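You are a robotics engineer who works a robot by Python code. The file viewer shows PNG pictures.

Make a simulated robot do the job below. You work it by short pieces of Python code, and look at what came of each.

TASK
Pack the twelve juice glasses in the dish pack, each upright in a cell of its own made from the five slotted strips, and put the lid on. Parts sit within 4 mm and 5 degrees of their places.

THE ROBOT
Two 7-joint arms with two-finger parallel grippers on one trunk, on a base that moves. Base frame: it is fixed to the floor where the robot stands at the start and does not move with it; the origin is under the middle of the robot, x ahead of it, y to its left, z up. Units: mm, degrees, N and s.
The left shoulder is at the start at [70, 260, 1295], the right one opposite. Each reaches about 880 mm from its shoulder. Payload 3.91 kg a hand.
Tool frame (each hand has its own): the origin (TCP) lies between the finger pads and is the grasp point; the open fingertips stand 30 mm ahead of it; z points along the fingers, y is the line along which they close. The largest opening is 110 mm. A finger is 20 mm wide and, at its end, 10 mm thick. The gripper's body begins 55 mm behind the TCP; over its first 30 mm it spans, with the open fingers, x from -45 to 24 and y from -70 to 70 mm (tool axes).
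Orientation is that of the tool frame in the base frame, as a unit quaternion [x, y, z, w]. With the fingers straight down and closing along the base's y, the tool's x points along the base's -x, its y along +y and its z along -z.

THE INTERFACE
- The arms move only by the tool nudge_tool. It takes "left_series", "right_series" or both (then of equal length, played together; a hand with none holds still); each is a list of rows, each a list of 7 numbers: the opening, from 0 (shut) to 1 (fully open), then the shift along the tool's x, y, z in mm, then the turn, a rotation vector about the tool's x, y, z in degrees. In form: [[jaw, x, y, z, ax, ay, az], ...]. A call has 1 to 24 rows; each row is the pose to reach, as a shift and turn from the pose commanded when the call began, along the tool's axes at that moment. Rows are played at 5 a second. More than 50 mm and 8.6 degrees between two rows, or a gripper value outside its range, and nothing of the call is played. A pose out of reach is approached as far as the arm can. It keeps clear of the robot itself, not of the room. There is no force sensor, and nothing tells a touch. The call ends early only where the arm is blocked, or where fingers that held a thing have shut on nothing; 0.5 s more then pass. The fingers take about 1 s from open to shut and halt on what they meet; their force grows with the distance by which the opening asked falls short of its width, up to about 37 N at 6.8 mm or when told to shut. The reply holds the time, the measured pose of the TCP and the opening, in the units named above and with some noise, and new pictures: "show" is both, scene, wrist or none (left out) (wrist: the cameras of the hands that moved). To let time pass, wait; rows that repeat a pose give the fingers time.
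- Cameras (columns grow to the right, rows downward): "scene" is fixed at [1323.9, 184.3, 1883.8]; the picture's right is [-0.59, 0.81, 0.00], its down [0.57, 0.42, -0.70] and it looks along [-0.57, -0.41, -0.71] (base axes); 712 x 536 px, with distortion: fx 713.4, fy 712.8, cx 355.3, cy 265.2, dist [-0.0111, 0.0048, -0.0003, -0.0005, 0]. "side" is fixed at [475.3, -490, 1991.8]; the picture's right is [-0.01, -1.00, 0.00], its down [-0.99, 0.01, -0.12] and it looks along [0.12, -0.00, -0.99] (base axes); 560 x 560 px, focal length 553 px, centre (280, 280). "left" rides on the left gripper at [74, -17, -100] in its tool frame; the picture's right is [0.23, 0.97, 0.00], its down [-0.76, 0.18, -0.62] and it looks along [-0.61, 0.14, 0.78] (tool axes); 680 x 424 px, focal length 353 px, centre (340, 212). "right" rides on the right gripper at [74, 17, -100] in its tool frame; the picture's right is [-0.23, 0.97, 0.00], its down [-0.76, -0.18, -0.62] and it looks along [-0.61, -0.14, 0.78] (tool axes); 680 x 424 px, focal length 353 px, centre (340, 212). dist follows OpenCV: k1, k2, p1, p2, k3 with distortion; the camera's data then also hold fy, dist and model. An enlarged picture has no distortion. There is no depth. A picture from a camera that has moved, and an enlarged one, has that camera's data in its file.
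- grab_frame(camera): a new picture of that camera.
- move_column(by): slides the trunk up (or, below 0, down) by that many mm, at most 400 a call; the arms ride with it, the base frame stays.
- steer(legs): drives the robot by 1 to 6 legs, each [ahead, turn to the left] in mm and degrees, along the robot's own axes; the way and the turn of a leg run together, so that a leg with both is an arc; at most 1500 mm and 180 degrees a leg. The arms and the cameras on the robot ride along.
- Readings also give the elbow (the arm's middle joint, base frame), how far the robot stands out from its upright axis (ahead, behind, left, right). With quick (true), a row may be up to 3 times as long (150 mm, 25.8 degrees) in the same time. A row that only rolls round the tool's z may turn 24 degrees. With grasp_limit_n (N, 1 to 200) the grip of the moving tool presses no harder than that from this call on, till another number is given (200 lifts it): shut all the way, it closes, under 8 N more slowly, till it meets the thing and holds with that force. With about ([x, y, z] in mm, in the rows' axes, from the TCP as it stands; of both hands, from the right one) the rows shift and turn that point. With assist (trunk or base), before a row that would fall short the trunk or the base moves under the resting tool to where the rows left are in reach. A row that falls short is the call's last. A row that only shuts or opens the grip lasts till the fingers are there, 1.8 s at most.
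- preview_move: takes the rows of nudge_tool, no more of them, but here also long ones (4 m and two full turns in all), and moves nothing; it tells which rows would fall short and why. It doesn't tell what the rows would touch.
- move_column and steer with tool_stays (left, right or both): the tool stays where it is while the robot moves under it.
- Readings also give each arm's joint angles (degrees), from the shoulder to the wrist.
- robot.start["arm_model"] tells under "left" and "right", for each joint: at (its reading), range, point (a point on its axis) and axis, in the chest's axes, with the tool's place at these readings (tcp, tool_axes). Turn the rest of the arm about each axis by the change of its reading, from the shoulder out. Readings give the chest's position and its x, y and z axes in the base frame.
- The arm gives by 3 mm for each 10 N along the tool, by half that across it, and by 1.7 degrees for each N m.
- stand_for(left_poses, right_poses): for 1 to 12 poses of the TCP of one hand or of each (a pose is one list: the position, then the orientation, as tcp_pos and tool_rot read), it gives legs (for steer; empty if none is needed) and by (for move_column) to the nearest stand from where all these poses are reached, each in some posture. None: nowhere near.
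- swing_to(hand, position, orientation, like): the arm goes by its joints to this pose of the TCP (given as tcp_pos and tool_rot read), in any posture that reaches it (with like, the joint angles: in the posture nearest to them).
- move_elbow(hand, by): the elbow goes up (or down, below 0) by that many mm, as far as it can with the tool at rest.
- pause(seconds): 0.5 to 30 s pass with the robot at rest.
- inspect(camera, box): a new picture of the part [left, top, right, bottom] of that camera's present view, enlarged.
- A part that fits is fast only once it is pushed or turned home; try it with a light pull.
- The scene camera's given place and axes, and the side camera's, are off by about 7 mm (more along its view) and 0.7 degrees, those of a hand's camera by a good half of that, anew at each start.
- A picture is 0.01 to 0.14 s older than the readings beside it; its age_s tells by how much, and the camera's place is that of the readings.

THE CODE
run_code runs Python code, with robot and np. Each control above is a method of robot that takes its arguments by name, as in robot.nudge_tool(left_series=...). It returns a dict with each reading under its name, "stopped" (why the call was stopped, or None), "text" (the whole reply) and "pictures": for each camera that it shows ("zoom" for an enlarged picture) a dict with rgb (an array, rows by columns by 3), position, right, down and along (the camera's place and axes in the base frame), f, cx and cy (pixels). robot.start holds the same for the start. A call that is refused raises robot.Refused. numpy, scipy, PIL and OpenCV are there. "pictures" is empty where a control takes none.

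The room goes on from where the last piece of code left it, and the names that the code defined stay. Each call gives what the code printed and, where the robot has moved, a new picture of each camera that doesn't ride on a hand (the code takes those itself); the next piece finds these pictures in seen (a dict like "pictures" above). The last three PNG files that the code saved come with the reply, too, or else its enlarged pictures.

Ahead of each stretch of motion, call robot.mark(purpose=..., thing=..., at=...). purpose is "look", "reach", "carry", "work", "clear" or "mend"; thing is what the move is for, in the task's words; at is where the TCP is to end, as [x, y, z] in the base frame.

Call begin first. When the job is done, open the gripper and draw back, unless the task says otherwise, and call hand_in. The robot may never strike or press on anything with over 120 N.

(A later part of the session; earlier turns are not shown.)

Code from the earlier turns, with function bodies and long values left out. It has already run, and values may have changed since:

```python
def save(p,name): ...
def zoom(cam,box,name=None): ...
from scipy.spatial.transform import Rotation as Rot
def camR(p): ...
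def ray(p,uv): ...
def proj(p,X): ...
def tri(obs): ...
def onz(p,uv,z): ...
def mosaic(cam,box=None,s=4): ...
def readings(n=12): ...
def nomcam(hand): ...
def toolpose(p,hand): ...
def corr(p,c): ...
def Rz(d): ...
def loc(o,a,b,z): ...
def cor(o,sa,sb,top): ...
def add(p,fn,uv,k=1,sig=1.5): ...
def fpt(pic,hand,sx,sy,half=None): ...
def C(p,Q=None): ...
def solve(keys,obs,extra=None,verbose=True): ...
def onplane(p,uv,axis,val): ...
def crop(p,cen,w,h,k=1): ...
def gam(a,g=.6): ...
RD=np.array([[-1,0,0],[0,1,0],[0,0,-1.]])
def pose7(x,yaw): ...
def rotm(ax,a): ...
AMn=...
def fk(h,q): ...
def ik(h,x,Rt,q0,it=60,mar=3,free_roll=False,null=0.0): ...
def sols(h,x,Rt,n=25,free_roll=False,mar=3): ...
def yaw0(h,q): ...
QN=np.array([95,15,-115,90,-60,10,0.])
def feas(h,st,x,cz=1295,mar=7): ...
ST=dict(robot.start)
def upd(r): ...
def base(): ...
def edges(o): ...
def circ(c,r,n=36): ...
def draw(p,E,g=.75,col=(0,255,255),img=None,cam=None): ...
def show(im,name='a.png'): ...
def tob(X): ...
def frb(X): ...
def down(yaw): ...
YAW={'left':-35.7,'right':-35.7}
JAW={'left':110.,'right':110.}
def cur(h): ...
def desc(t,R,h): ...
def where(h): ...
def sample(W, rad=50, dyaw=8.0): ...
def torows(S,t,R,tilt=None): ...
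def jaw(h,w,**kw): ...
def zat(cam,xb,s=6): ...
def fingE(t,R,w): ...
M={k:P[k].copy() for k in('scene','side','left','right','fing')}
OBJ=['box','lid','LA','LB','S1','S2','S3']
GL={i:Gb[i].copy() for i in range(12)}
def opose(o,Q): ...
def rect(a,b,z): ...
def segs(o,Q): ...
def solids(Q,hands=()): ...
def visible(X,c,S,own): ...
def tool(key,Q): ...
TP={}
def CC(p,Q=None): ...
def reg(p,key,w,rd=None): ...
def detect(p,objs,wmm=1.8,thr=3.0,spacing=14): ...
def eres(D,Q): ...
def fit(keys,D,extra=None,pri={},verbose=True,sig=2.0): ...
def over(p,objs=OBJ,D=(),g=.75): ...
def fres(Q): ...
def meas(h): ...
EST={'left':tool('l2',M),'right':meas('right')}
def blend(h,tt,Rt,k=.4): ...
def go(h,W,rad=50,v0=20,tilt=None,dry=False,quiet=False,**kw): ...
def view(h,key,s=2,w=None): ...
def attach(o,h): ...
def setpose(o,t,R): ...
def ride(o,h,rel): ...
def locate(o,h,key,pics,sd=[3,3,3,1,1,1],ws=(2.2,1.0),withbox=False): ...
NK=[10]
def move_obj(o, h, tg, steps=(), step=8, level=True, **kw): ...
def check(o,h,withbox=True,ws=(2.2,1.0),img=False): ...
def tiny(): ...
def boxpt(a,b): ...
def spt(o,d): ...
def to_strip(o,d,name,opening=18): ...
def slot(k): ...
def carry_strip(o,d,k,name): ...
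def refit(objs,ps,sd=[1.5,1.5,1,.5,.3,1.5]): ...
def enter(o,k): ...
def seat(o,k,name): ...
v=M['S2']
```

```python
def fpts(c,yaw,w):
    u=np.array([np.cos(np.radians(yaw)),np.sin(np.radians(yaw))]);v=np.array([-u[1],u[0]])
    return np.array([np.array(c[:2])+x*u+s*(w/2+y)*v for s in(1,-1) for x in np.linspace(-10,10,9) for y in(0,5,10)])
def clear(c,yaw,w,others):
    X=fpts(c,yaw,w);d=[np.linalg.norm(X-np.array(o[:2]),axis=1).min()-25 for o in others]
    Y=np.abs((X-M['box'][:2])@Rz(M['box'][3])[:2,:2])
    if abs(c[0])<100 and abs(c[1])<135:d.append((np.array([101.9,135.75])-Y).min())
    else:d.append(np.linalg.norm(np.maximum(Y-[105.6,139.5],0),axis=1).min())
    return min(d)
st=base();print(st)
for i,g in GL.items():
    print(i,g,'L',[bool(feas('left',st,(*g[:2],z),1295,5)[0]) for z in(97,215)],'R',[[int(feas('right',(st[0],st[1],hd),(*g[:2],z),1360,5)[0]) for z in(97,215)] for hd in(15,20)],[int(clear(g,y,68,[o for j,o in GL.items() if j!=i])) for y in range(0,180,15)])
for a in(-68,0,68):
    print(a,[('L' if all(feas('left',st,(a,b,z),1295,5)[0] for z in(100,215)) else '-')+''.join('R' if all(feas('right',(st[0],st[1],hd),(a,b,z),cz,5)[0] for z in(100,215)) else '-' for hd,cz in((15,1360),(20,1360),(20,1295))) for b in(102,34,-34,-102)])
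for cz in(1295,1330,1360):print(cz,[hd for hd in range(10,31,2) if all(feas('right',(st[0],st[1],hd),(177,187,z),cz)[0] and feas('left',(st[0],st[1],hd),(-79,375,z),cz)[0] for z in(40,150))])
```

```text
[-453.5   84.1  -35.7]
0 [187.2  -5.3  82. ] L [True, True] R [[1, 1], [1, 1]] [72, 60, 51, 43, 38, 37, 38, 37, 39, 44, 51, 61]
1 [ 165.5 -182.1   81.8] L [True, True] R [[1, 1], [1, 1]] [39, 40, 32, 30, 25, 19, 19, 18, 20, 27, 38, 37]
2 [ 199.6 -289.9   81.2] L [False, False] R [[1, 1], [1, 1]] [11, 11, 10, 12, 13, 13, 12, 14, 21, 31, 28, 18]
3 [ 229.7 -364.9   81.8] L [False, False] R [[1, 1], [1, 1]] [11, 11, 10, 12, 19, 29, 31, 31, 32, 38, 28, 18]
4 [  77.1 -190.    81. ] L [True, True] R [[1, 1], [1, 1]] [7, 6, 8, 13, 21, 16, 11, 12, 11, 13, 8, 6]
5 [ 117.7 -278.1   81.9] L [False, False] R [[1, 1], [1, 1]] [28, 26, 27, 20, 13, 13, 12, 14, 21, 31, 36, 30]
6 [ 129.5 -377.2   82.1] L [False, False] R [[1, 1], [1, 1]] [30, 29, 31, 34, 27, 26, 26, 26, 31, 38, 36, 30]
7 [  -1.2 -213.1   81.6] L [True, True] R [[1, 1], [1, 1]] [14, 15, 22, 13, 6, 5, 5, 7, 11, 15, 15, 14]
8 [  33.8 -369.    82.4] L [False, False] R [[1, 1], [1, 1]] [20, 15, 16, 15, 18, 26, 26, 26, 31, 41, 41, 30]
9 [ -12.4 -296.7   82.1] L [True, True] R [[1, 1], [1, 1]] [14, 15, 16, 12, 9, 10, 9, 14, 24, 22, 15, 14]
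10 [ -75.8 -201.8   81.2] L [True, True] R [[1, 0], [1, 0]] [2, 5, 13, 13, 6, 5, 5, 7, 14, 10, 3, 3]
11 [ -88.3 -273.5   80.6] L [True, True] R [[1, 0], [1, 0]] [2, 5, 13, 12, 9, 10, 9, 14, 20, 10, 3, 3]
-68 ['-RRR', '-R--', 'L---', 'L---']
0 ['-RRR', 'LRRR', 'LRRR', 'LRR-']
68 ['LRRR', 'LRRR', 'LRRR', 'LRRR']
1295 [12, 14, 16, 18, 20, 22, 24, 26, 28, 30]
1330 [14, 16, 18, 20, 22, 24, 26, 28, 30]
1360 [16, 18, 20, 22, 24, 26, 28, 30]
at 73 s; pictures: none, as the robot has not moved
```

```python
_segs=segs
def ring(r,z,n=24):
    t=np.linspace(0,2*np.pi,n+1);r=r/np.cos(np.pi/n);X=np.c_[r*np.cos(t),r*np.sin(t),z+0*t];return list(zip(X[:-1],X[1:]))
def segs(o,Q):
    if o=='gl':return np.array(ring(Q['gd'][0],81)+ring(Q['gd'][1],81))
    return _segs(o,Q)
M['gd']=np.array([24.8,22.3])
ZG=96.7
def reach_glass(h,i,yaw,op=68,start=True):
    g=GL[i];robot.mark(purpose='reach',thing='juice glass',at=frb([*g[:2],ZG]).tolist())
    s,_=desc(*EST[h],h)
    go(h,[[s[0],s[1],162,s[3],JAW[h],40],[*g[:2],162,yaw,op,36],[*g[:2],ZG,yaw,op,9]],rad=30,v0=15)
robot.mark(purpose='clear',thing='third short slotted strip',at=frb([2,68,150]).tolist())
jaw('left',18)
reach_glass('left',0,180)
def gview(h,bottom,w=None,img=True):
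    NK[0]+=1;k='k%d'%NK[0];p=dict(zoom(h,[170,20,510,232]),cam=h);p2=dict(robot.grab_frame(camera=h)['pictures'][h],cam=h)
    reg(p,k,w or ST[h+'_gripper_width']);reg(p2,k,TP[k][2]);M['gl']=np.r_[bottom,0,0,0]
    pr={'gl':(M['gl'].copy(),np.array([3,3,.5,.01,.3,.3]))}
    for w_ in(2.0,1.2,.8):
        D=detect(p,OBJ+['gl'],w_,thr=2)+detect(p2,OBJ,w_,spacing=8);fit(['gl',k],D,None,pr,verbose=False)
    EST[h]=tool(k,M);s,tl=desc(*EST[h],h);e=eres([d for d in D if d[1]=='gl'],M)
    print(' glass',M['gl'],'tool',s,'d',M[k][:3],'n',len(e),'ok',np.round(np.mean(abs(e)<1.5),2))
    if img:show(over(p,OBJ+['gl']))
    return p
g=GL.pop(0);p=gview('left',[g[0],g[1],.7]);print(g)
```

```text
width 17.6
left meas [185.2, -6.08, 93.01, 179.69] [-0.37, -0.29] err [-2.  -0.8 -3.7] w 67.6 q [  95   32 -119   85  -64    7   -2] t 76.9
 glass [187.   -5.2   0.8   0.    0.    0. ] tool [185.2  -6.   92.9 179.7] d [ 0.   0.1 -0.1] n 94 ok 0.56
[187.2  -5.3  82. ]
at 77 s; pictures: scene, side, a.png
```

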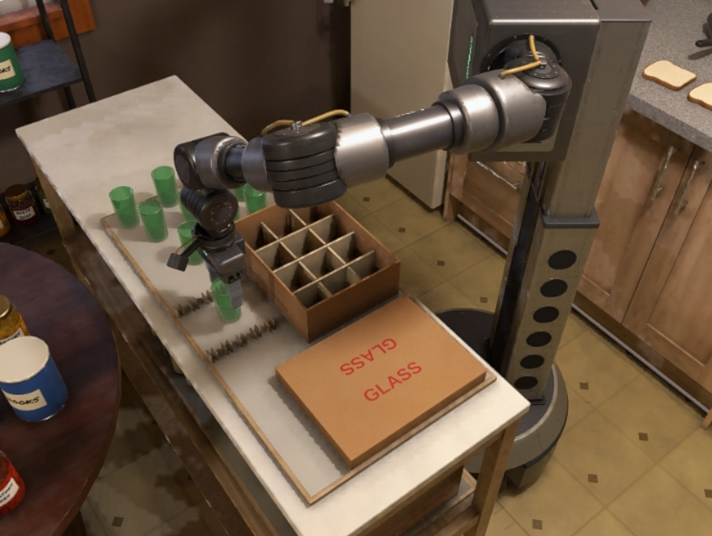

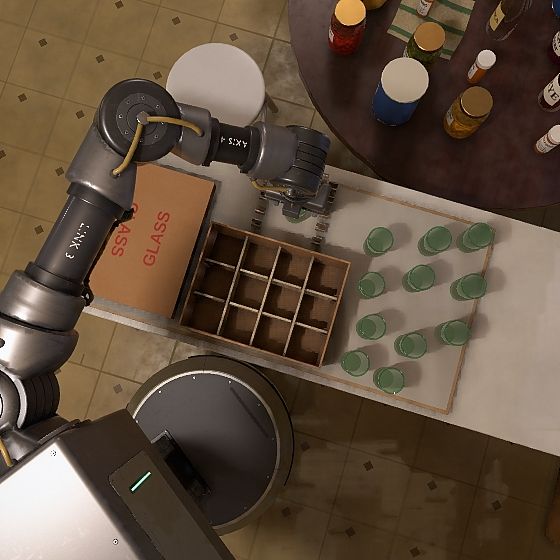

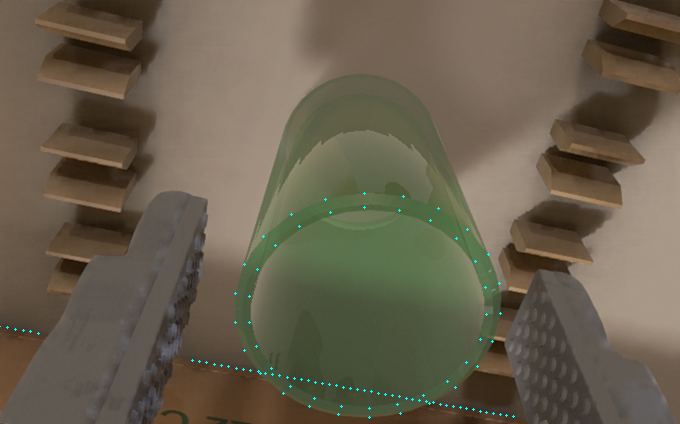

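```python
M['gd']=np.array([24.9,21.8])
CMD={h:EST[h] for h in EST};NC={'left':1,'right':1}
def play(h,S,ref,quiet=False,lim=6,**kw):
    t,R=ref;rows=torows(S,t,R)
    r=upd(robot.nudge_tool(**{h+'_series':rows},**kw));YAW[h]=S[-1][3];JAW[h]=S[-1][4]
    tc,Rc=CMD[h];tc=tc+Rc@rows[-1][1:4];Rc=Rc@Rot.from_rotvec(np.radians(rows[-1][4:])).as_matrix()
    tm,Rm=meas(h);EST[h]=(tm,Rm);NC[h]+=1;k=max(.2,1/NC[h]);dc=tob(tm)-tob(tc)
    CMD[h]=(tc+k*(tm-tc),Rc@Rot.from_rotvec(k*Rot.from_matrix(Rc.T@Rm).as_rotvec()).as_matrix())
    s,tl=desc(tm,Rm,h);e=s[:3]-S[-1][:3]
    if not quiet:print(h,s,'tilt',tl,'err',e,'vs cmd',dc,'w',ST[h+'_gripper_width'],'t',ST['time'])
    if r['stopped'] or np.linalg.norm(e)>lim:print(r['text']);raise RuntimeError('short')
def go(h,W,rad=50,v0=20,dry=False,**kw):
    s,_=desc(*CMD[h],h);S=sample([[*s,JAW[h],v0]]+[list(w) for w in W],rad)
    if dry:
        k=int(np.ceil(len(S)/24));return robot.preview_move(**{h+'_series':torows(S[::-1][::k][::-1],*CMD[h])})['text']
    for ch in np.array_split(S,int(np.ceil(len(S)/24))):play(h,ch,CMD[h],**kw)
def mid(h):
    (a,Ra),(b,Rb)=CMD[h],EST[h];return (a+b)/2,Rot.from_matrix([Ra,Rb]).mean().as_matrix()
def cell(ia,ib):
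    a=67.9*ia+.4*ia;b={-2:-102.2,-1:-33.9,1:33.9,2:102.2}[ib]
    if ia and abs(ib)==2:a=66.8*ia;b=100.7*np.sign(ib)
    return boxpt(a,b)
def grip_glass(h,g):
    y=YAW[h];s,_=desc(*EST[h],h);tg=np.array([*g[:2],ZG])
    if np.abs(s[:3]-tg).max()>1.3:play(h,[[*tg,y,62],[*tg,y,57],[*tg,y,0]],EST[h],grasp_limit_n=16)
    else:jaw(h,0,grasp_limit_n=16);EST[h]=meas(h)
    assert 45<ST[h+'_gripper_width']<52
    t,R=EST[h];rel=R.T@(frb([*g[:2],.7])-t);rel[1]=0;return rel
def carry_glass(h,rel,c,yaw):
    s,_=desc(*CMD[h],h);e=tob(frb([*c,0])-down(yaw)@rel)
    robot.mark(purpose='carry',thing='juice glass',at=frb([*c,100.5]).tolist())
    W=[[s[0],s[1],216,s[3],0,38],[*e[:2],216,yaw,0,32],[*e[:2],127,yaw,0,12]]
    t=go(h,W,rad=[36,30],v0=12,dry=True);assert 'every row' in t,t
    go(h,W,rad=[36,30],v0=12)
    t,R=EST[h];gview(h,tob(t+R@rel),w=49.5)
rel=grip_glass('left',M['gl']);print(rel)
c=cell(-1,-1);carry_glass('left',rel,c,165);print(c)
z=zat('scene',[*c,100],5);show(gam(z['rgb']),'b.png')
```

```text
left [186.4  -4.8  97.8 180.2] tilt [-0.   0.1] err [-0.5  0.3  1.1] vs cmd [-0.5  0.3  1.1] w 47.4 t 78.5
[ 0.4  0.  97.1]
left [-67.  -30.1 128.8 164.9] tilt [0.2 0.1] err [2.4 2.  1.8] vs cmd [2.4 2.  1.8] w 47.4 t 82.5
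 glass [-67.5 -30.7  31.8  -0.   -0.   -0. ] tool [-67.7 -30.9 128.  165. ] d [-0.7 -0.8 -0.8] n 79 ok 1.0
[-69.  -32.2]
at 82 s; pictures: scene, side, a.png, b.png
```

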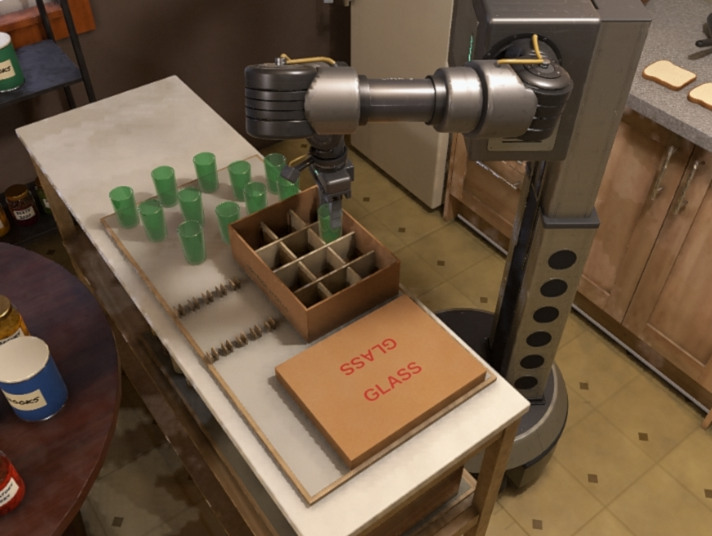

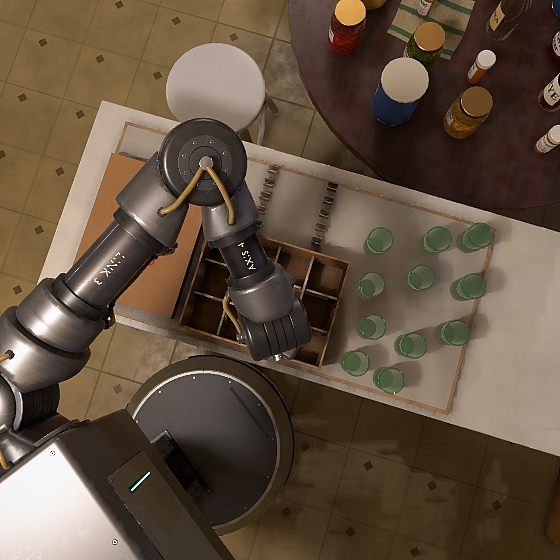

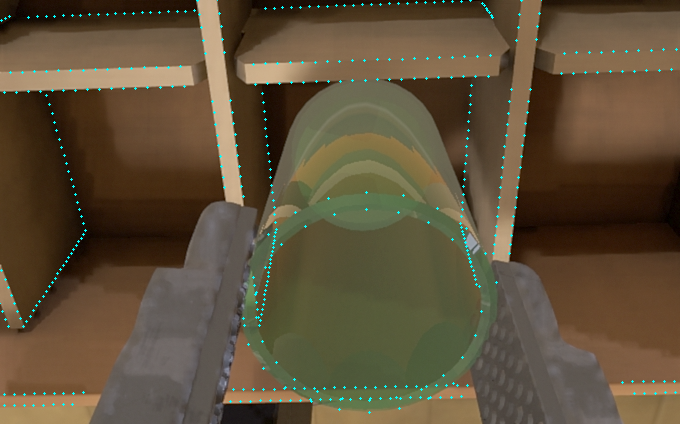

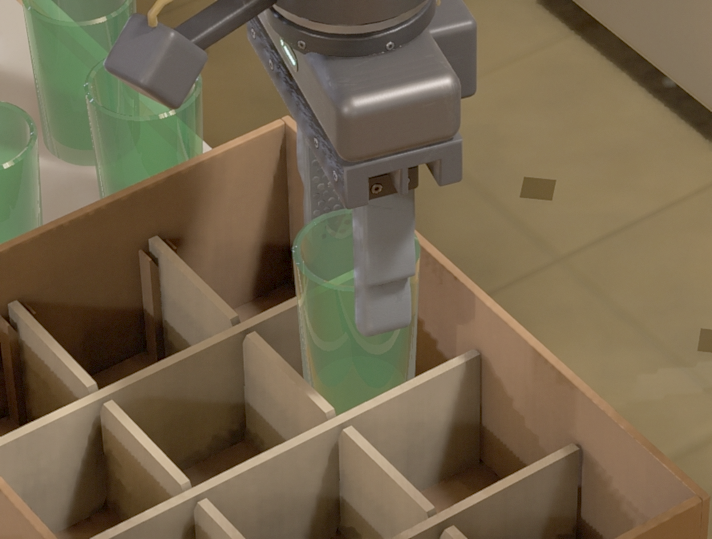

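```python
def set_glass(h,i,c,op=55):
    s,_=desc(*EST[h],h);g=M['gl'];y=YAW[h];e=s[:2]+.8*(c-g[:2]);zf=s[2]-(g[2]-4.4)
    assert 97.5<zf<104,zf
    play(h,[[*((s[:2]+2*e)/3),s[2]-8,y,0],[*e,zf+9,y,0],[*e,zf+3,y,0],[*e,zf,y,0]],EST[h])
    s2,_=desc(*EST[h],h)
    if s2[2]-zf>2.6:raise RuntimeError('not down')
    robot.mark(purpose='clear',thing='juice glass',at=frb([*c,150]).tolist())
    jaw(h,op);GL[i]=np.r_[g[:2]+s2[:2]-s[:2],85.5];print(' placed',i,GL[i][:2]-c)
def fetch(h,i,yp,c,yc,op=68):
    oth=[o for j,o in GL.items() if j!=i];cp,cc=clear(GL[i],yp,op,oth),clear(c,yc,55,oth);print('glass',i,'clearance',round(cp,1),round(cc,1));assert cp>7 and cc>1
    reach_glass(h,i,yp,op);g=GL.pop(i);gview(h,[g[0],g[1],.7],img=False)
    rel=grip_glass(h,M['gl']);carry_glass(h,rel,c,yc);print(' cell',c)
set_glass('left',0,c)
c=cell(1,-2);fetch('left',1,150,c,135)
z=zat('scene',[0,-70,90],4);show(gam(z['rgb']),'b.png')
```

```text
left [-68.2 -33.1 100.9 164.9] tilt [-0.3 -0.1] err [ 0.6 -1.   0.4] vs cmd [ 1.6 -0.4  0.8] w 47.4 t 83.5
width 54.8
 placed 0 [ 0.9 -0.7]
glass 1 clearance 38.0 1.4
left [ 164.9 -183.8   96.8  149.8] tilt [-0.  -0.3] err [-0.6 -1.7  0.1] vs cmd [-0.6 -1.7  0.1] w 66.4 t 87.3
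 glass [ 165.2 -181.9    0.7    0.     0.     0. ] tool [ 164.7 -184.2   96.8  149.8] d [-0.2 -0.4  0. ] n 80 ok 0.91
left [ 166.  -180.3   98.2  150.3] tilt [-0.2  0.3] err [0.8 1.6 1.5] vs cmd [ 0.1 -0.2  1.5] w 48.2 t 89.1
left [ 66.3 -98.4 127.6 135. ] tilt [ 0.3 -0.3] err [0.  1.3 0.6] vs cmd [0.  1.3 0.6] w 48.2 t 92.3
 glass [ 66.5 -98.2  30.8  -0.    0.    0.3] tool [ 66.4 -98.2 127.4 135.1] d [ 0.1  0.2 -0.2] n 78 ok 0.95
 cell [ 65.9 -99.4]
at 92 s; pictures: scene, side, a.png, b.png
```

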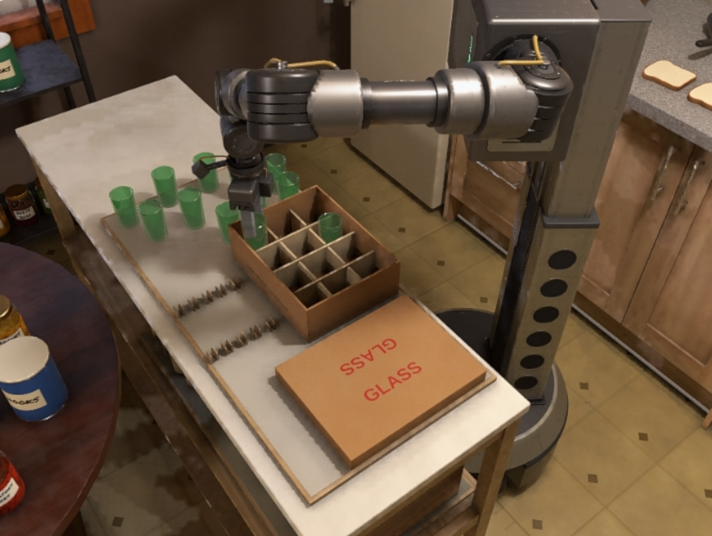

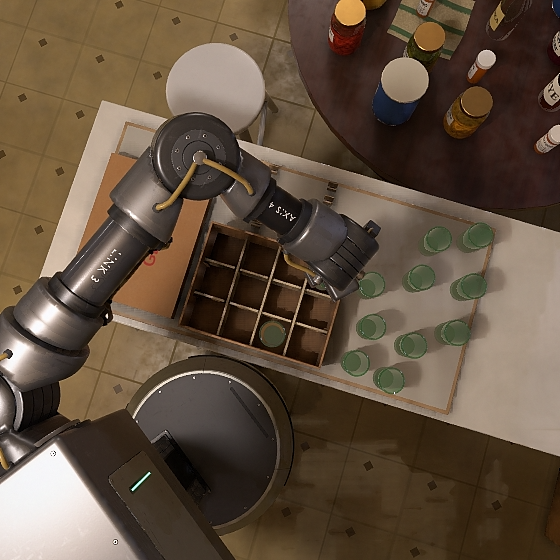

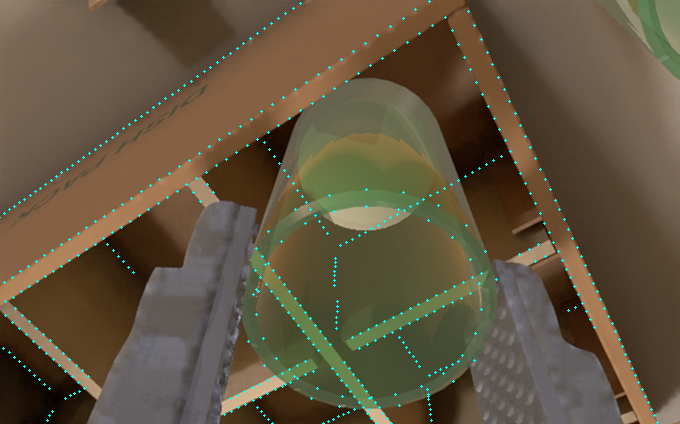

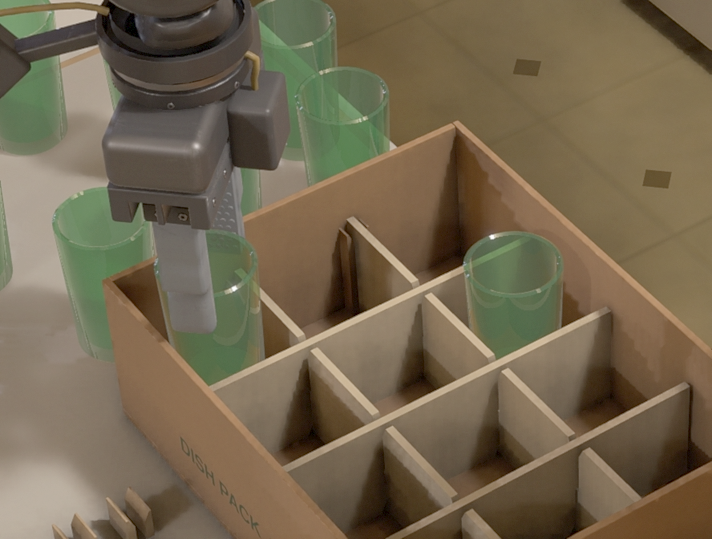

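```python
def grip_glass(h,g):
    y=YAW[h];s,_=desc(*EST[h],h);tg=np.array([*g[:2],ZG])
    if np.abs(s[:3]-tg).max()>2.0:
        tg=s[:3]+.6*(tg-s[:3]);play(h,[[*tg,y,62],[*tg,y,57],[*tg,y,0]],EST[h],grasp_limit_n=16)
    else:jaw(h,0,grasp_limit_n=16)
    assert 45<ST[h+'_gripper_width']<52
    t,R=EST[h];rel=R.T@(frb([*g[:2],.7])-t);rel[1]=0;return rel
set_glass('left',1,c,54)
c=cell(0,-1);fetch('left',4,135,c,135)
```

```text
left [  65.3 -100.   102.   135. ] tilt [-0.2  0.3] err [-0.6 -0.9  1. ] vs cmd [-0.5  0.5  1.2] w 48.1 t 93.3
width 54.5
 placed 1 [-0.5 -0.6]
glass 4 clearance 13.5 13.7
left [  77.3 -188.6   94.9  135. ] tilt [0.  0.1] err [ 0.2  1.4 -1.8] vs cmd [ 0.2  1.4 -1.8] w 67.9 t 96.3
 glass [  76.9 -189.1    0.8    0.    -0.     0. ] tool [  77.2 -188.8   94.8  135.1] d [-0.1 -0.2 -0.1] n 85 ok 1.0
width 49.3
left [  0.7 -31.2 126.5 135.1] tilt [0.1 0.1] err [ 1.3  1.3 -0.5] vs cmd [ 1.3  1.3 -0.5] w 49.3 t 101.3
 glass [ -0.  -30.8  32.5  -0.   -0.1   0. ] tool [  0.2 -31.4 126.3 135.2] d [-0.5 -0.2 -0.2] n 75 ok 0.96
 cell [ -0.7 -32.4]
at 101 s; pictures: scene, side, a.png
```

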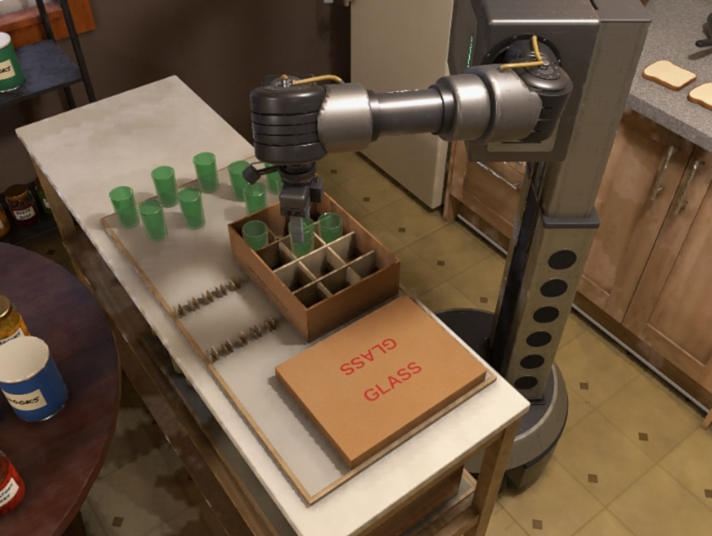

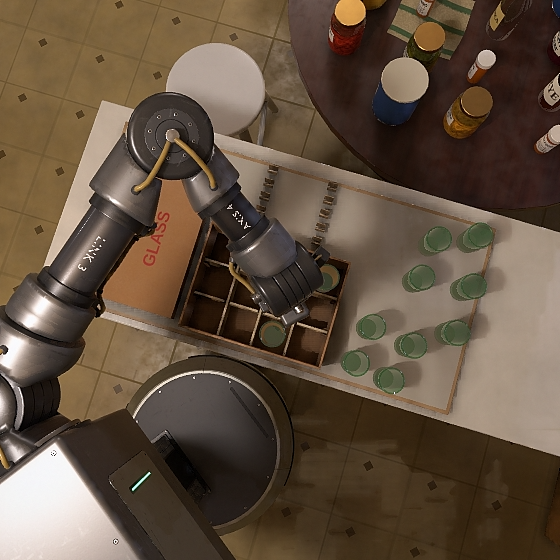

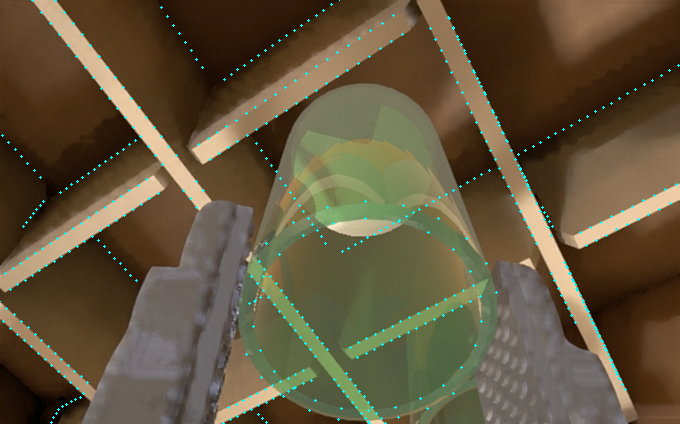

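```python
def set_glass(h,i,c,op=56):
    s,_=desc(*EST[h],h);g=M['gl'];y=YAW[h];e=s[:2]+.65*(c-g[:2]);zf=s[2]-(g[2]-4.0)
    assert 96.5<zf<104 and np.linalg.norm(c-g[:2])<5,zf
    play(h,[[*((s[:2]+2*e)/3),s[2]-8,y,0],[*e,zf+9,y,0],[*e,zf+3,y,0],[*e,zf,y,0]],EST[h])
    s2,_=desc(*EST[h],h)
    if s2[2]-zf>2.8:raise RuntimeError('not down')
    robot.mark(purpose='clear',thing='juice glass',at=frb([*c,150]).tolist())
    jaw(h,op);GL[i]=np.r_[g[:2]+s2[:2]-s[:2],85.5];print(' placed',i,GL[i][:2]-c)
set_glass('left',4,c)
c=cell(0,-2);fetch('left',7,135,c,118);set_glass('left',7,c)
c=cell(1,-1);fetch('left',9,125,c,153)
```

```text
left [  0.1 -33.3  98.8 134.6] tilt [0.1 0.3] err [ 0.2 -0.9  1. ] vs cmd [ 0.9 -0.1  0.4] w 49.3 t 102.4
width 56.2
 placed 4 [ 0.5 -0.4]
glass 7 clearance 22.2 4.7
left [  -1.8 -213.4   98.5  135.1] tilt [-0.4 -0.1] err [-0.6 -0.3  1.8] vs cmd [-0.6 -0.3  1.8] w 66.8 t 105.6
 glass [  -1.1 -212.6    1.1    0.     0.     0.1] tool [  -1.7 -213.2   98.4  135.1] d [ 0.1  0.2 -0. ] n 85 ok 0.96
width 49.4
left [  -1.2 -101.4  124.8  118. ] tilt [ 0.  -0.2] err [-0.2 -0.8 -2.2] vs cmd [-0.2 -0.8 -2.2] w 49.2 t 110.1
 glass [  -1.8 -100.6   27.6    0.     0.1   -0.1] tool [  -1.7 -101.6  124.7  118. ] d [-0.5 -0.2 -0.1] n 77 ok 0.96
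 cell [  -0.9 -100.7]
left [  -0.5 -101.6  102.4  118.1] tilt [-0.  -0.1] err [0.6 0.1 1.3] vs cmd [-0.1 -0.8 -0.6] w 49.2 t 111.4
width 55.9
 placed 7 [0.3 0.1]
glass 9 clearance 27.8 5.1
left [ -13.8 -294.9   95.5  124.7] tilt [0.2 0. ] err [-1.4  1.8 -1.2] vs cmd [-1.4  1.8 -1.2] w 66.0 t 115.3
 glass [ -13.2 -296.1    1.2    0.     0.     0.1] tool [ -13.7 -294.8   95.3  124.7] d [ 0.1  0.1 -0.3] n 87 ok 0.94
width 49.4
left [ 67.2 -31.2 126.4 153. ] tilt [-0.1 -0.1] err [ 0.7  0.8 -0.6] vs cmd [ 0.7  0.8 -0.6] w 49.4 t 120.9
 glass [ 68.4 -31.8  32.3   0.   -0.1   0.1] tool [ 67.6 -31.4 126.4 153. ] d [ 0.4 -0.2 -0.1] n 80 ok 0.98
 cell [ 67.6 -32.6]
at 121 s; pictures: scene, side, a.png
```

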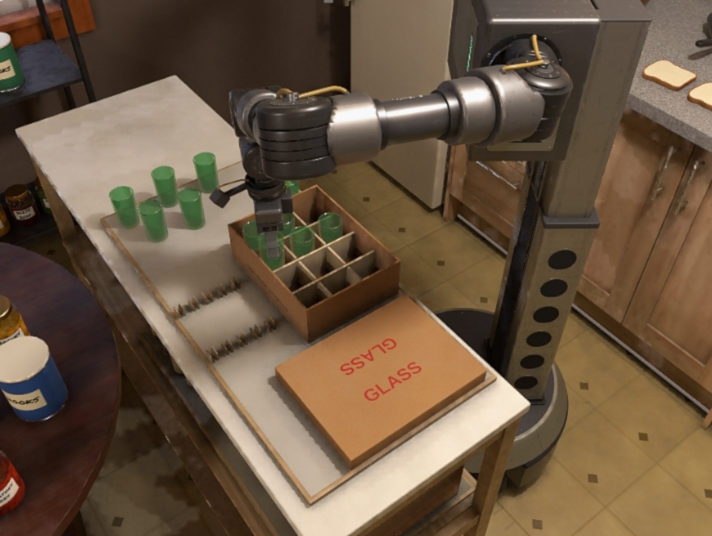

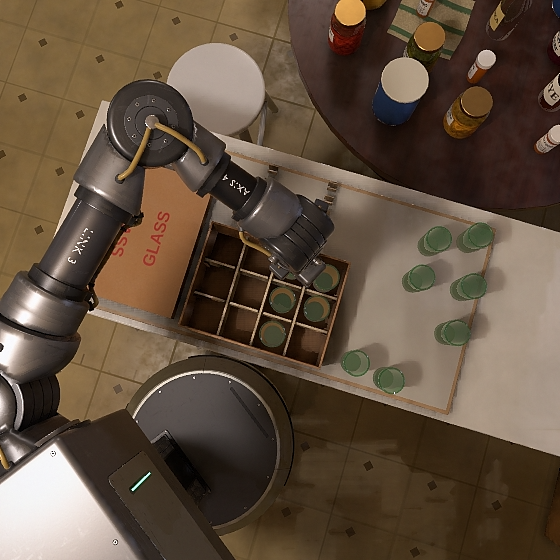

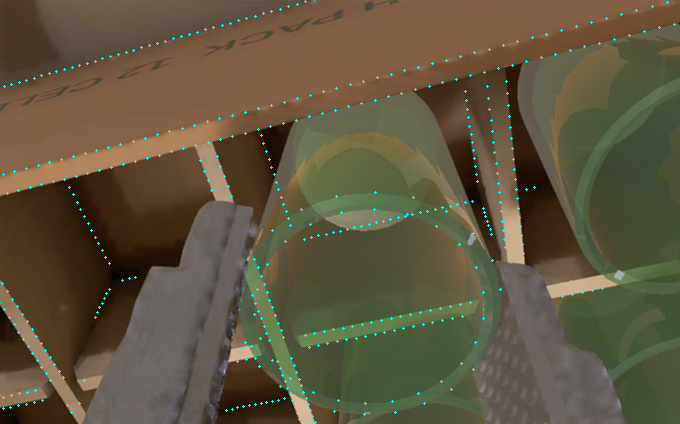

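```python
def reach_glass(h,i,yaw,op=68):
    g=GL[i];robot.mark(purpose='reach',thing='juice glass',at=frb([*g[:2],ZG]).tolist())
    s,_=desc(*CMD[h],h);W=[[s[0],s[1],162,s[3],JAW[h],40],[*g[:2],162,yaw,op,36],[*g[:2],ZG,yaw,op,9]]
    if s[2]>150:W=W[1:]
    t=go(h,W,rad=30,v0=15,dry=True);assert 'every row' in t,t
    go(h,W,rad=30,v0=15)
set_glass('left',9,c)
c=cell(0,1);fetch('left',11,115,c,122);set_glass('left',11,c)
c=cell(-1,-2);fetch('left',10,78,c,45)
```

```text
left [ 67.  -32.7 100.5 153. ] tilt [-0.2 -0.1] err [-0.1 -0.8  2.4] vs cmd [ 0.8 -0.4  1.9] w 49.4 t 122.1
width 56.3
 placed 9 [ 0.2 -0.5]
glass 11 clearance 24.8 23.0
left [ -87.8 -273.    97.3  115. ] tilt [-0.  -0.1] err [0.5 0.5 0.6] vs cmd [0.5 0.5 0.6] w 66.4 t 126.1
 glass [ -88.4 -272.7    1.1   -0.     0.     0.1] tool [ -87.8 -272.8   97.1  115. ] d [ 0.   0.2 -0.2] n 87 ok 0.98
width 49.1
left [ -0.7  35.3 127.2 121.9] tilt [ 0.3 -0.2] err [-0.3  0.1  0.2] vs cmd [-0.3  0.1  0.2] w 49.0 t 132.1
 glass [-0.7 35.8 31.3  0.   0.1 -0. ] tool [ -0.8  35.2 127.2 122. ] d [-0.1 -0.2 -0. ] n 76 ok 0.95
 cell [-0.4 35.4]
left [ -0.5  33.3 101.7 122. ] tilt [-0.3  0.6] err [ 0.1 -1.6  1.8] vs cmd [-0.2 -1.6  2. ] w 49.1 t 133.0
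width 56.4
 placed 11 [ 0.  -1.5]
glass 10 clearance 46.3 1.5
left [ -75.2 -199.8   95.4   78.2] tilt [ 0.2 -0. ] err [ 0.6  2.  -1.3] vs cmd [ 0.6  2.  -1.3] w 68.4 t 136.7
 glass [ -75.5 -201.2    0.9    0.     0.     0. ] tool [ -74.9 -200.    95.3   78.2] d [ 0.2 -0.2 -0.1] n 89 ok 0.99
width 48.2
left [-64.9 -97.6 125.6  44.9] tilt [0. 0.] err [ 1.8  0.5 -1.4] vs cmd [ 1.8  0.5 -1.4] w 48.2 t 141.4
 glass [-65.2 -98.8  31.1   0.    0.1   0.1] tool [-64.8 -98.2 124.9  44.9] d [ 0.1 -0.6 -0.7] n 77 ok 0.96
 cell [-67.7 -99. ]
at 141 s; pictures: scene, side, a.png
```

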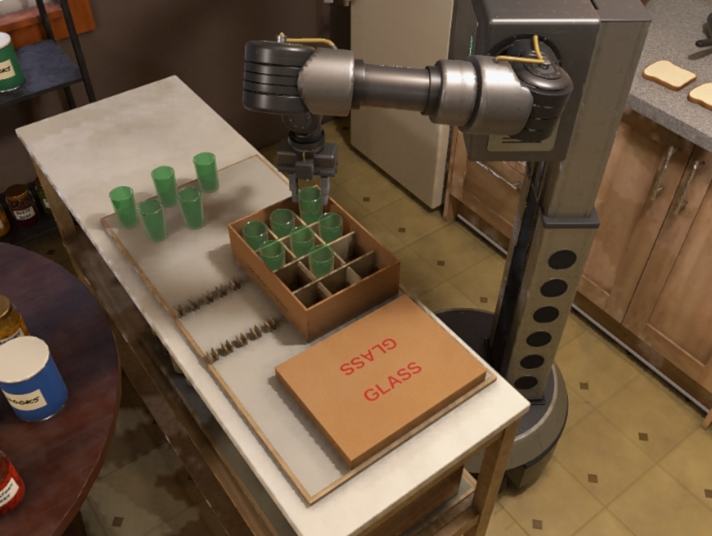

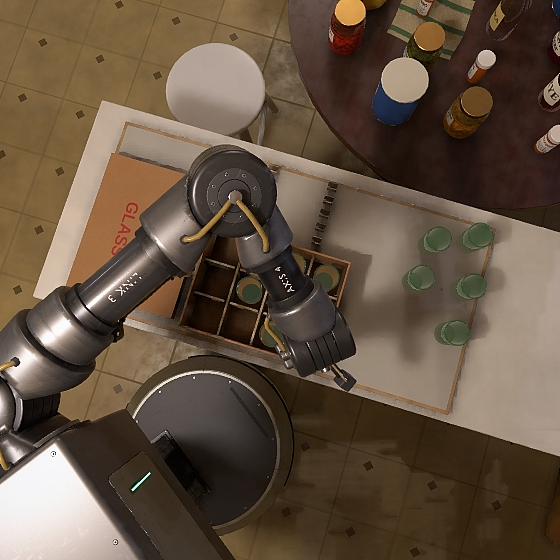

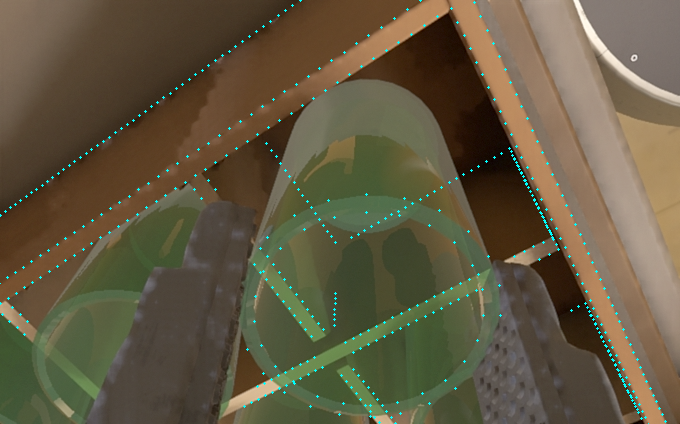

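```python
set_glass('left',10,c,54)
st=base();HD=16.
pk=st[:2]+(Rz(st[2]-HD)@np.r_[np.array([-79,375])-st[:2],0])[:2];print(pk)
robot.mark(purpose='clear',thing='juice glass',at=frb([*pk,200]).tolist())
s,_=desc(*CMD['left'],'left')
go('left',[[s[0],s[1],165,s[3],54,30],[*pk,200,135+st[2]-HD,92,18]],rad=30,v0=15)
for cz in(1295,1320,1345):
    print(cz,[[int(feas('right',(st[0],st[1],hd),x,cz,6)[0]) for x in[(-68,35,216),(-68,35,100),(230,-365,97),(230,-365,216),(34,-369,216),(34,-369,260),(177,187,40),(177,187,150)]] for hd in(12,14,16,18)])
```

```text
left [-68.6 -99.2  99.3  44.9] tilt [0.1 0. ] err [-2.2 -0.8  1.5] vs cmd [-0.6 -1.1 -0.3] w 48.2 t 142.5
width 53.4
 placed 10 [-1.3 -0.7]
[  6.9 -29.4]
left [  5.1 -28.6 200.7  83.3] tilt [-0.   0.2] err [-1.8  0.8  0.7] vs cmd [-1.8  0.8  0.7] w 91.3 t 145.6
1295 [[1, 1, 1, 1, 0, 0, 1, 1], [1, 1, 1, 1, 0, 0, 1, 1], [0, 1, 1, 1, 0, 0, 1, 1], [0, 1, 1, 1, 0, 0, 1, 1]]
1320 [[1, 1, 1, 1, 0, 0, 0, 1], [1, 1, 1, 1, 0, 0, 1, 1], [1, 1, 1, 1, 0, 0, 1, 1], [0, 1, 1, 1, 1, 0, 1, 1]]
1345 [[1, 1, 1, 1, 1, 0, 0, 1], [1, 1, 1, 1, 0, 0, 1, 1], [1, 1, 1, 1, 0, 0, 1, 1], [0, 1, 1, 1, 1, 0, 1, 1]]
at 146 s; pictures: scene, side
```

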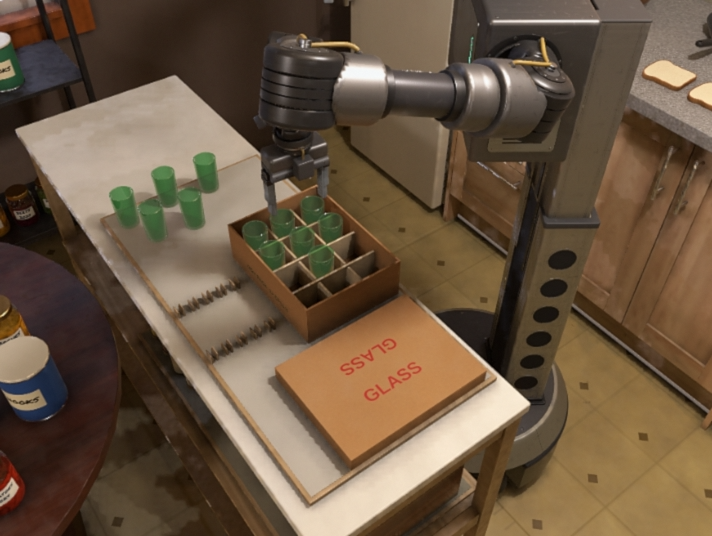

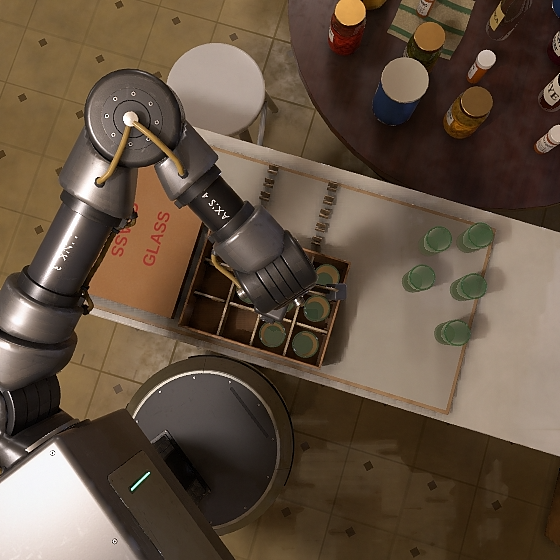

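```python
def marg(h,st,x,cz):
    p=Rz(-st[2])@(np.array(x,float)-[st[0],st[1],0]);p[2]+=851.5-cz;best=-1
    for q0 in(QN,np.array([100,75,-120,110,-70,0,0.])):
        q=q0
        for m in(0,2,4,6,8,10,12):
            q,e=ik(h,p,RD,np.clip(q,AMn[h]['rg'][:,0]+m,AMn[h]['rg'][:,1]-m),free_roll=True,mar=m,it=80)
            if e>1:break
            best=max(best,m)
    return best
for cz in(1320,1350,1380):
    print(cz,[(hd,[marg('right',(st[0],st[1],hd),x,cz) for x in[(-68,35,216),(230,-365,97),(34,-369,216),(177,187,40)]]) for hd in(8,12,15,18)])
```

```text
1320 [(8, [12, 12, 10, -1]), (12, [8, 12, 4, 4]), (15, [6, 12, 0, 12]), (18, [4, 12, 12, 12])]
1350 [(8, [12, 12, 12, -1]), (12, [10, 12, 8, -1]), (15, [8, 12, 4, 8]), (18, [4, 12, 12, 12])]
1380 [(8, [12, 12, 12, -1]), (12, [12, 12, 12, -1]), (15, [10, 12, 8, -1]), (18, [6, 12, 2, 12])]
at 146 s; pictures: none, as the robot has not moved
```

```python
robot.mark(purpose='reach',thing='juice glass',at=frb([*GL[5][:2],ZG]).tolist())
st=base();r=upd(robot.steer(legs=[[0,float(8.5-st[2])]]));st2=base();print(st2,ST['chest position'])
def resync(h,yaw):
    YAW[h]=yaw;EST[h]=meas(h);CMD[h]=EST[h];NC[h]=1;s,tl=desc(*EST[h],h);YAW[h]=s[3];print(h,s,tl,ST[h+'_joint angles'])
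for h in('left','right'):resync(h,YAW[h]+st2[2]-st[2])
R2=view('right','r2',w=110);L6=view('left','l6');show(over(R2))
def chest(x,R):
    A=np.array(ST['chest axes']);return A@(x-np.array(ST['chest position'])),A@R
for yw in(30,90,135):
    x,R=chest(frb([118,-278,215]),down(yw));print(yw,ik('right',x,R,np.array([110,50,-130,90,-70,15,60.]),mar=8))
```

```text
[-454.1   84.5    7.1] [160.9, -249.6, 1294.1]
left [-39.8 313.4 199.6 126.1] [0.  0.2] [109.6, 25.3, -113.7, 122.8, -67.8, 6.9, -55.7]
right [ -22.  -271.1  347.5    7. ] [ 0. -0.] [-20.8, 130.2, 28.1, 128.1, -66.1, 29.3, 151.8]
30 (array([ 113. ,   50.7, -121.3,   95.2,  -75.6,   13.1,  109.2]), np.float64(0.09824823289712577))
90 (array([ 116.8,   49.2, -128.4,   96. ,  -70.8,   15.2,   50.6]), np.float64(0.09913097009687731))
135 (array([ 119.5,   47.7, -133.9,   96.6,  -66.8,   16.9,    6.9]), np.float64(0.0015615546090842081))
at 148 s; pictures: scene, side, a.png
```

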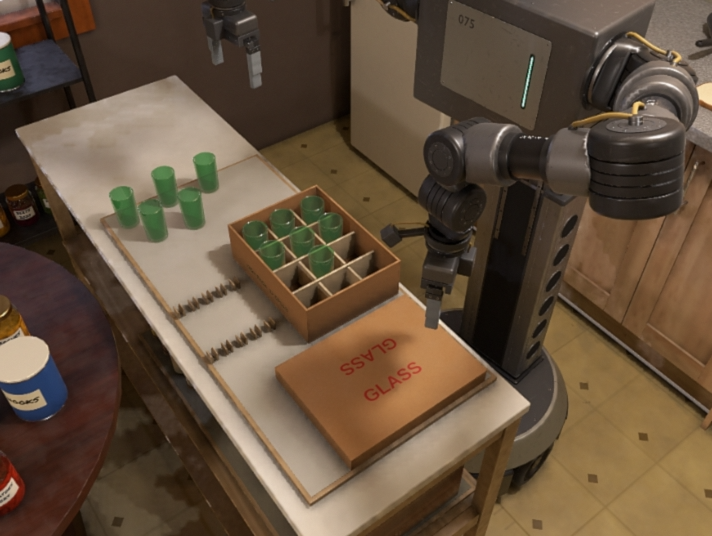

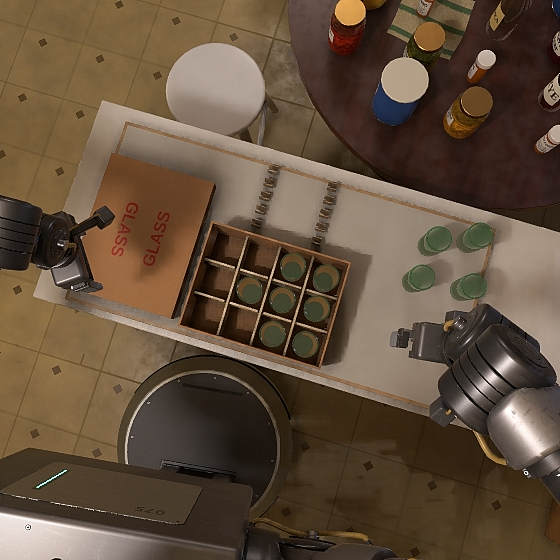

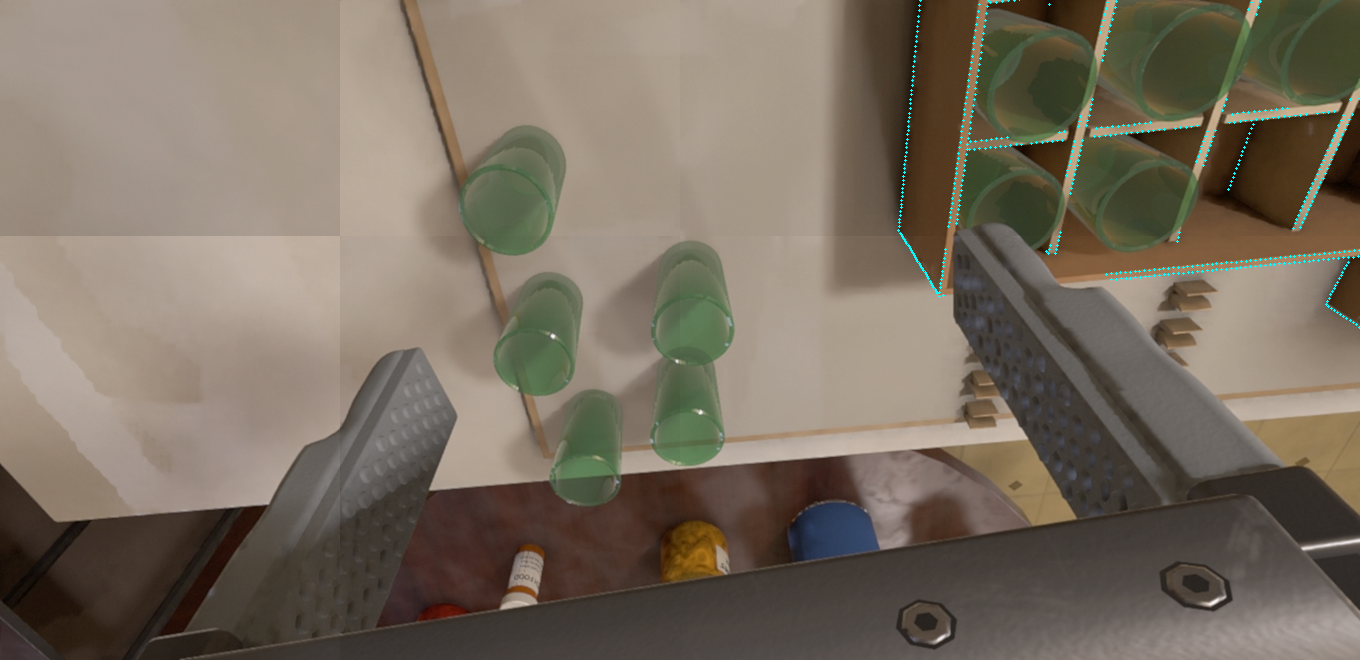

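```python
tg=[*GL[5][:2],215];x,R=chest(frb(tg),down(35));qg,e=ik('right',x,R,np.array([118,50,-133,95,-68,15,105.]),mar=8);print(qg,e)
q0=np.array(ST['right_joint angles']);A=np.array(ST['chest axes'])
for u in np.linspace(0,1,9):
    p_,R_,pts,_=fk('right',q0+(qg-q0)*u);print(tob(A.T@p_+ST['chest position']),'tilt',round(np.degrees(np.arccos(-R_[2,2]))),'elbow',tob(A.T@pts[3]+ST['chest position']))
print([marg('right',st2,x,1295) for x in[(-68,35,216),(230,-365,97),(230,-365,216),(34,-369,216),(34,-369,97)]])
print(go('right',[[*tg,35,68,45],[*tg[:2],97,35,68,45],[*tg,35,68,45],[67,102,216,45,68,45],[67,102,100,45,68,45]],dry=True))
```

```text
[ 118.5   48.3 -131.7   96.5  -68.4   16.2  106.4] 0.0017859918049965072
[ -22.9 -270.9  347.2] tilt 0 elbow [-203.2 -427.9  672. ]
[ -32.5 -345.2  338.1] tilt 8 elbow [-271.3 -482.6  633.6]
[ -43.1 -381.2  296.8] tilt 17 elbow [-309.1 -520.3  568.5]
[ -39.2 -374.3  241. ] tilt 25 elbow [-308.5 -538.   496.3]
[ -20.  -334.4  191.7] tilt 31 elbow [-272.2 -535.7  438.2]
[   7.1 -282.7  160.9] tilt 33 elbow [-212.5 -516.1  411.2]
[  37.4 -244.3  151.1] tilt 28 elbow [-147.7 -483.6  423.7]
[  73.8 -239.8  165. ] tilt 17 elbow [ -96.8 -443.3  474.2]
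Traceback (most recent call last):
  File "code49", line 5, in <module>
    p_,R_,pts,_=fk('right',q0+(qg-q0)*u);print(tob(A.T@p_+ST['chest position']),'tilt',round(np.degrees(np.arccos(-R_[2,2]))),'elbow',tob(A.T@pts[3]+ST['chest position']))
                                                                                       ~~~~~^^^^^^^^^^^^^^^^^^^^^^^^^^^^^^^^^
ValueError: cannot convert float NaN to integer
at 148 s; pictures: none, as the robot has not moved
```

```python
print([marg('right',st2,x,1295) for x in[(-68,35,216),(230,-365,97),(230,-365,216),(34,-369,216),(34,-369,97)]])
print(go('right',[[*tg,35,68,45],[*tg[:2],97,35,68,45],[*tg,35,68,45],[67,102,216,45,68,45],[67,102,100,45,68,45]],dry=True))
tg=[105,-277,255];x,R=chest(frb(tg),down(30));qg,e=ik('right',x,R,np.array([125,50,-136,95,-72,20,105.]),mar=8);print(qg,e);tiny()
```

```text
[12, 12, 10, 8, 12]
right hand would fall short: row 14, 15, 16, 17, 18, 19, 20, 21 (row 14: joint 1, 2 at its end (1 is at the shoulder); short by 12.0 mm and 0.0 degrees; another posture of the arm reaches the last pose; with assist the robot looks for a place from which the rows are in reach)
[ 125.    48.8 -132.9   99.9  -71.2   19.3  112.9] 0.0091020690425522
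at 148 s; pictures: scene, side, t.png
```

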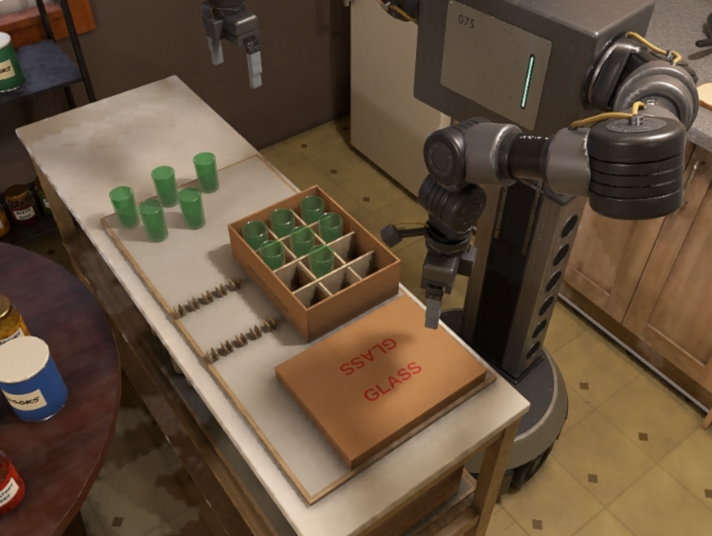

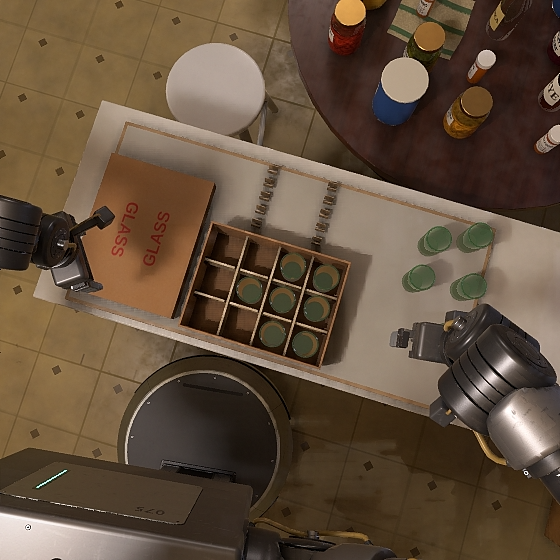

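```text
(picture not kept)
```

```python
robot.mark(purpose='reach',thing='juice glass',at=frb([*GL[5][:2],ZG]).tolist())
r=upd(robot.swing_to(hand='right',position=frb(tg).tolist(),orientation=Rot.from_matrix(down(30)).as_quat().tolist(),like=qg.tolist()))
resync('right',30);print(ST['time'],ST['chest position'])
R3=view('right','r3',w=110)
# refine the right hand camera on the box, lid and glass rims
BP=[zat('side',[0,0,60],3.4),zat('scene',[0,0,60],3.6)]
pr={o:(M[o].copy(),np.array([1.5,1.5,.01 if o=='box' else .5,.5,.005 if o=='box' else .3,.005 if o=='box' else 1.5])) for o in OBJ if o!='lid'}
for w in(1.8,1.0):
    D=sum([detect(p,list(pr),w) for p in BP],[]);fit(list(pr),D,None,pr,verbose=w==1)
im=over(R3);show(draw(R3,sum([circ(frb(g),24.9) for g in GL.values()],[]),img=im,cam=CC(R3),col=(255,255,0)))
```

```text
right [ 105.4 -278.4  256.8   29.9] [-0.3 -0.1] [126.2, 48.2, -135.1, 100.1, -69.4, 20.2, 113.3]
153.8 [160.5, -250.1, 1294.1]
box [-0.53, 1.43, 0.69, -0.23, -0.0, -0.0] +- [0.07, 0.09, 0.01, 0.04, 0.0, 0.0]
LA [-34.21, 0.93, 4.68, -0.4, 0.06, 0.01] +- [0.23, 0.76, 0.33, 0.08, 0.22, 0.26]
LB [33.63, 0.83, 4.67, -0.46, 0.04, -0.06] +- [0.26, 0.61, 0.31, 0.08, 0.22, 0.28]
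S1 [-1.1, 1.33, 4.85, 89.82, -0.07, -0.07] +- [0.65, 0.26, 0.27, 0.11, 0.21, 0.29]
S2 [0.91, 68.26, 4.81, 90.22, 0.03, 0.07] +- [0.43, 0.3, 0.25, 0.12, 0.2, 0.32]
S3 [-1.1, -66.79, 4.8, 89.78, 0.06, 0.46] +- [0.92, 0.26, 0.37, 0.12, 0.27, 0.3]
n 1113 median 0.1 in1.5px 0.99
at 154 s; pictures: scene, side, a.png
```

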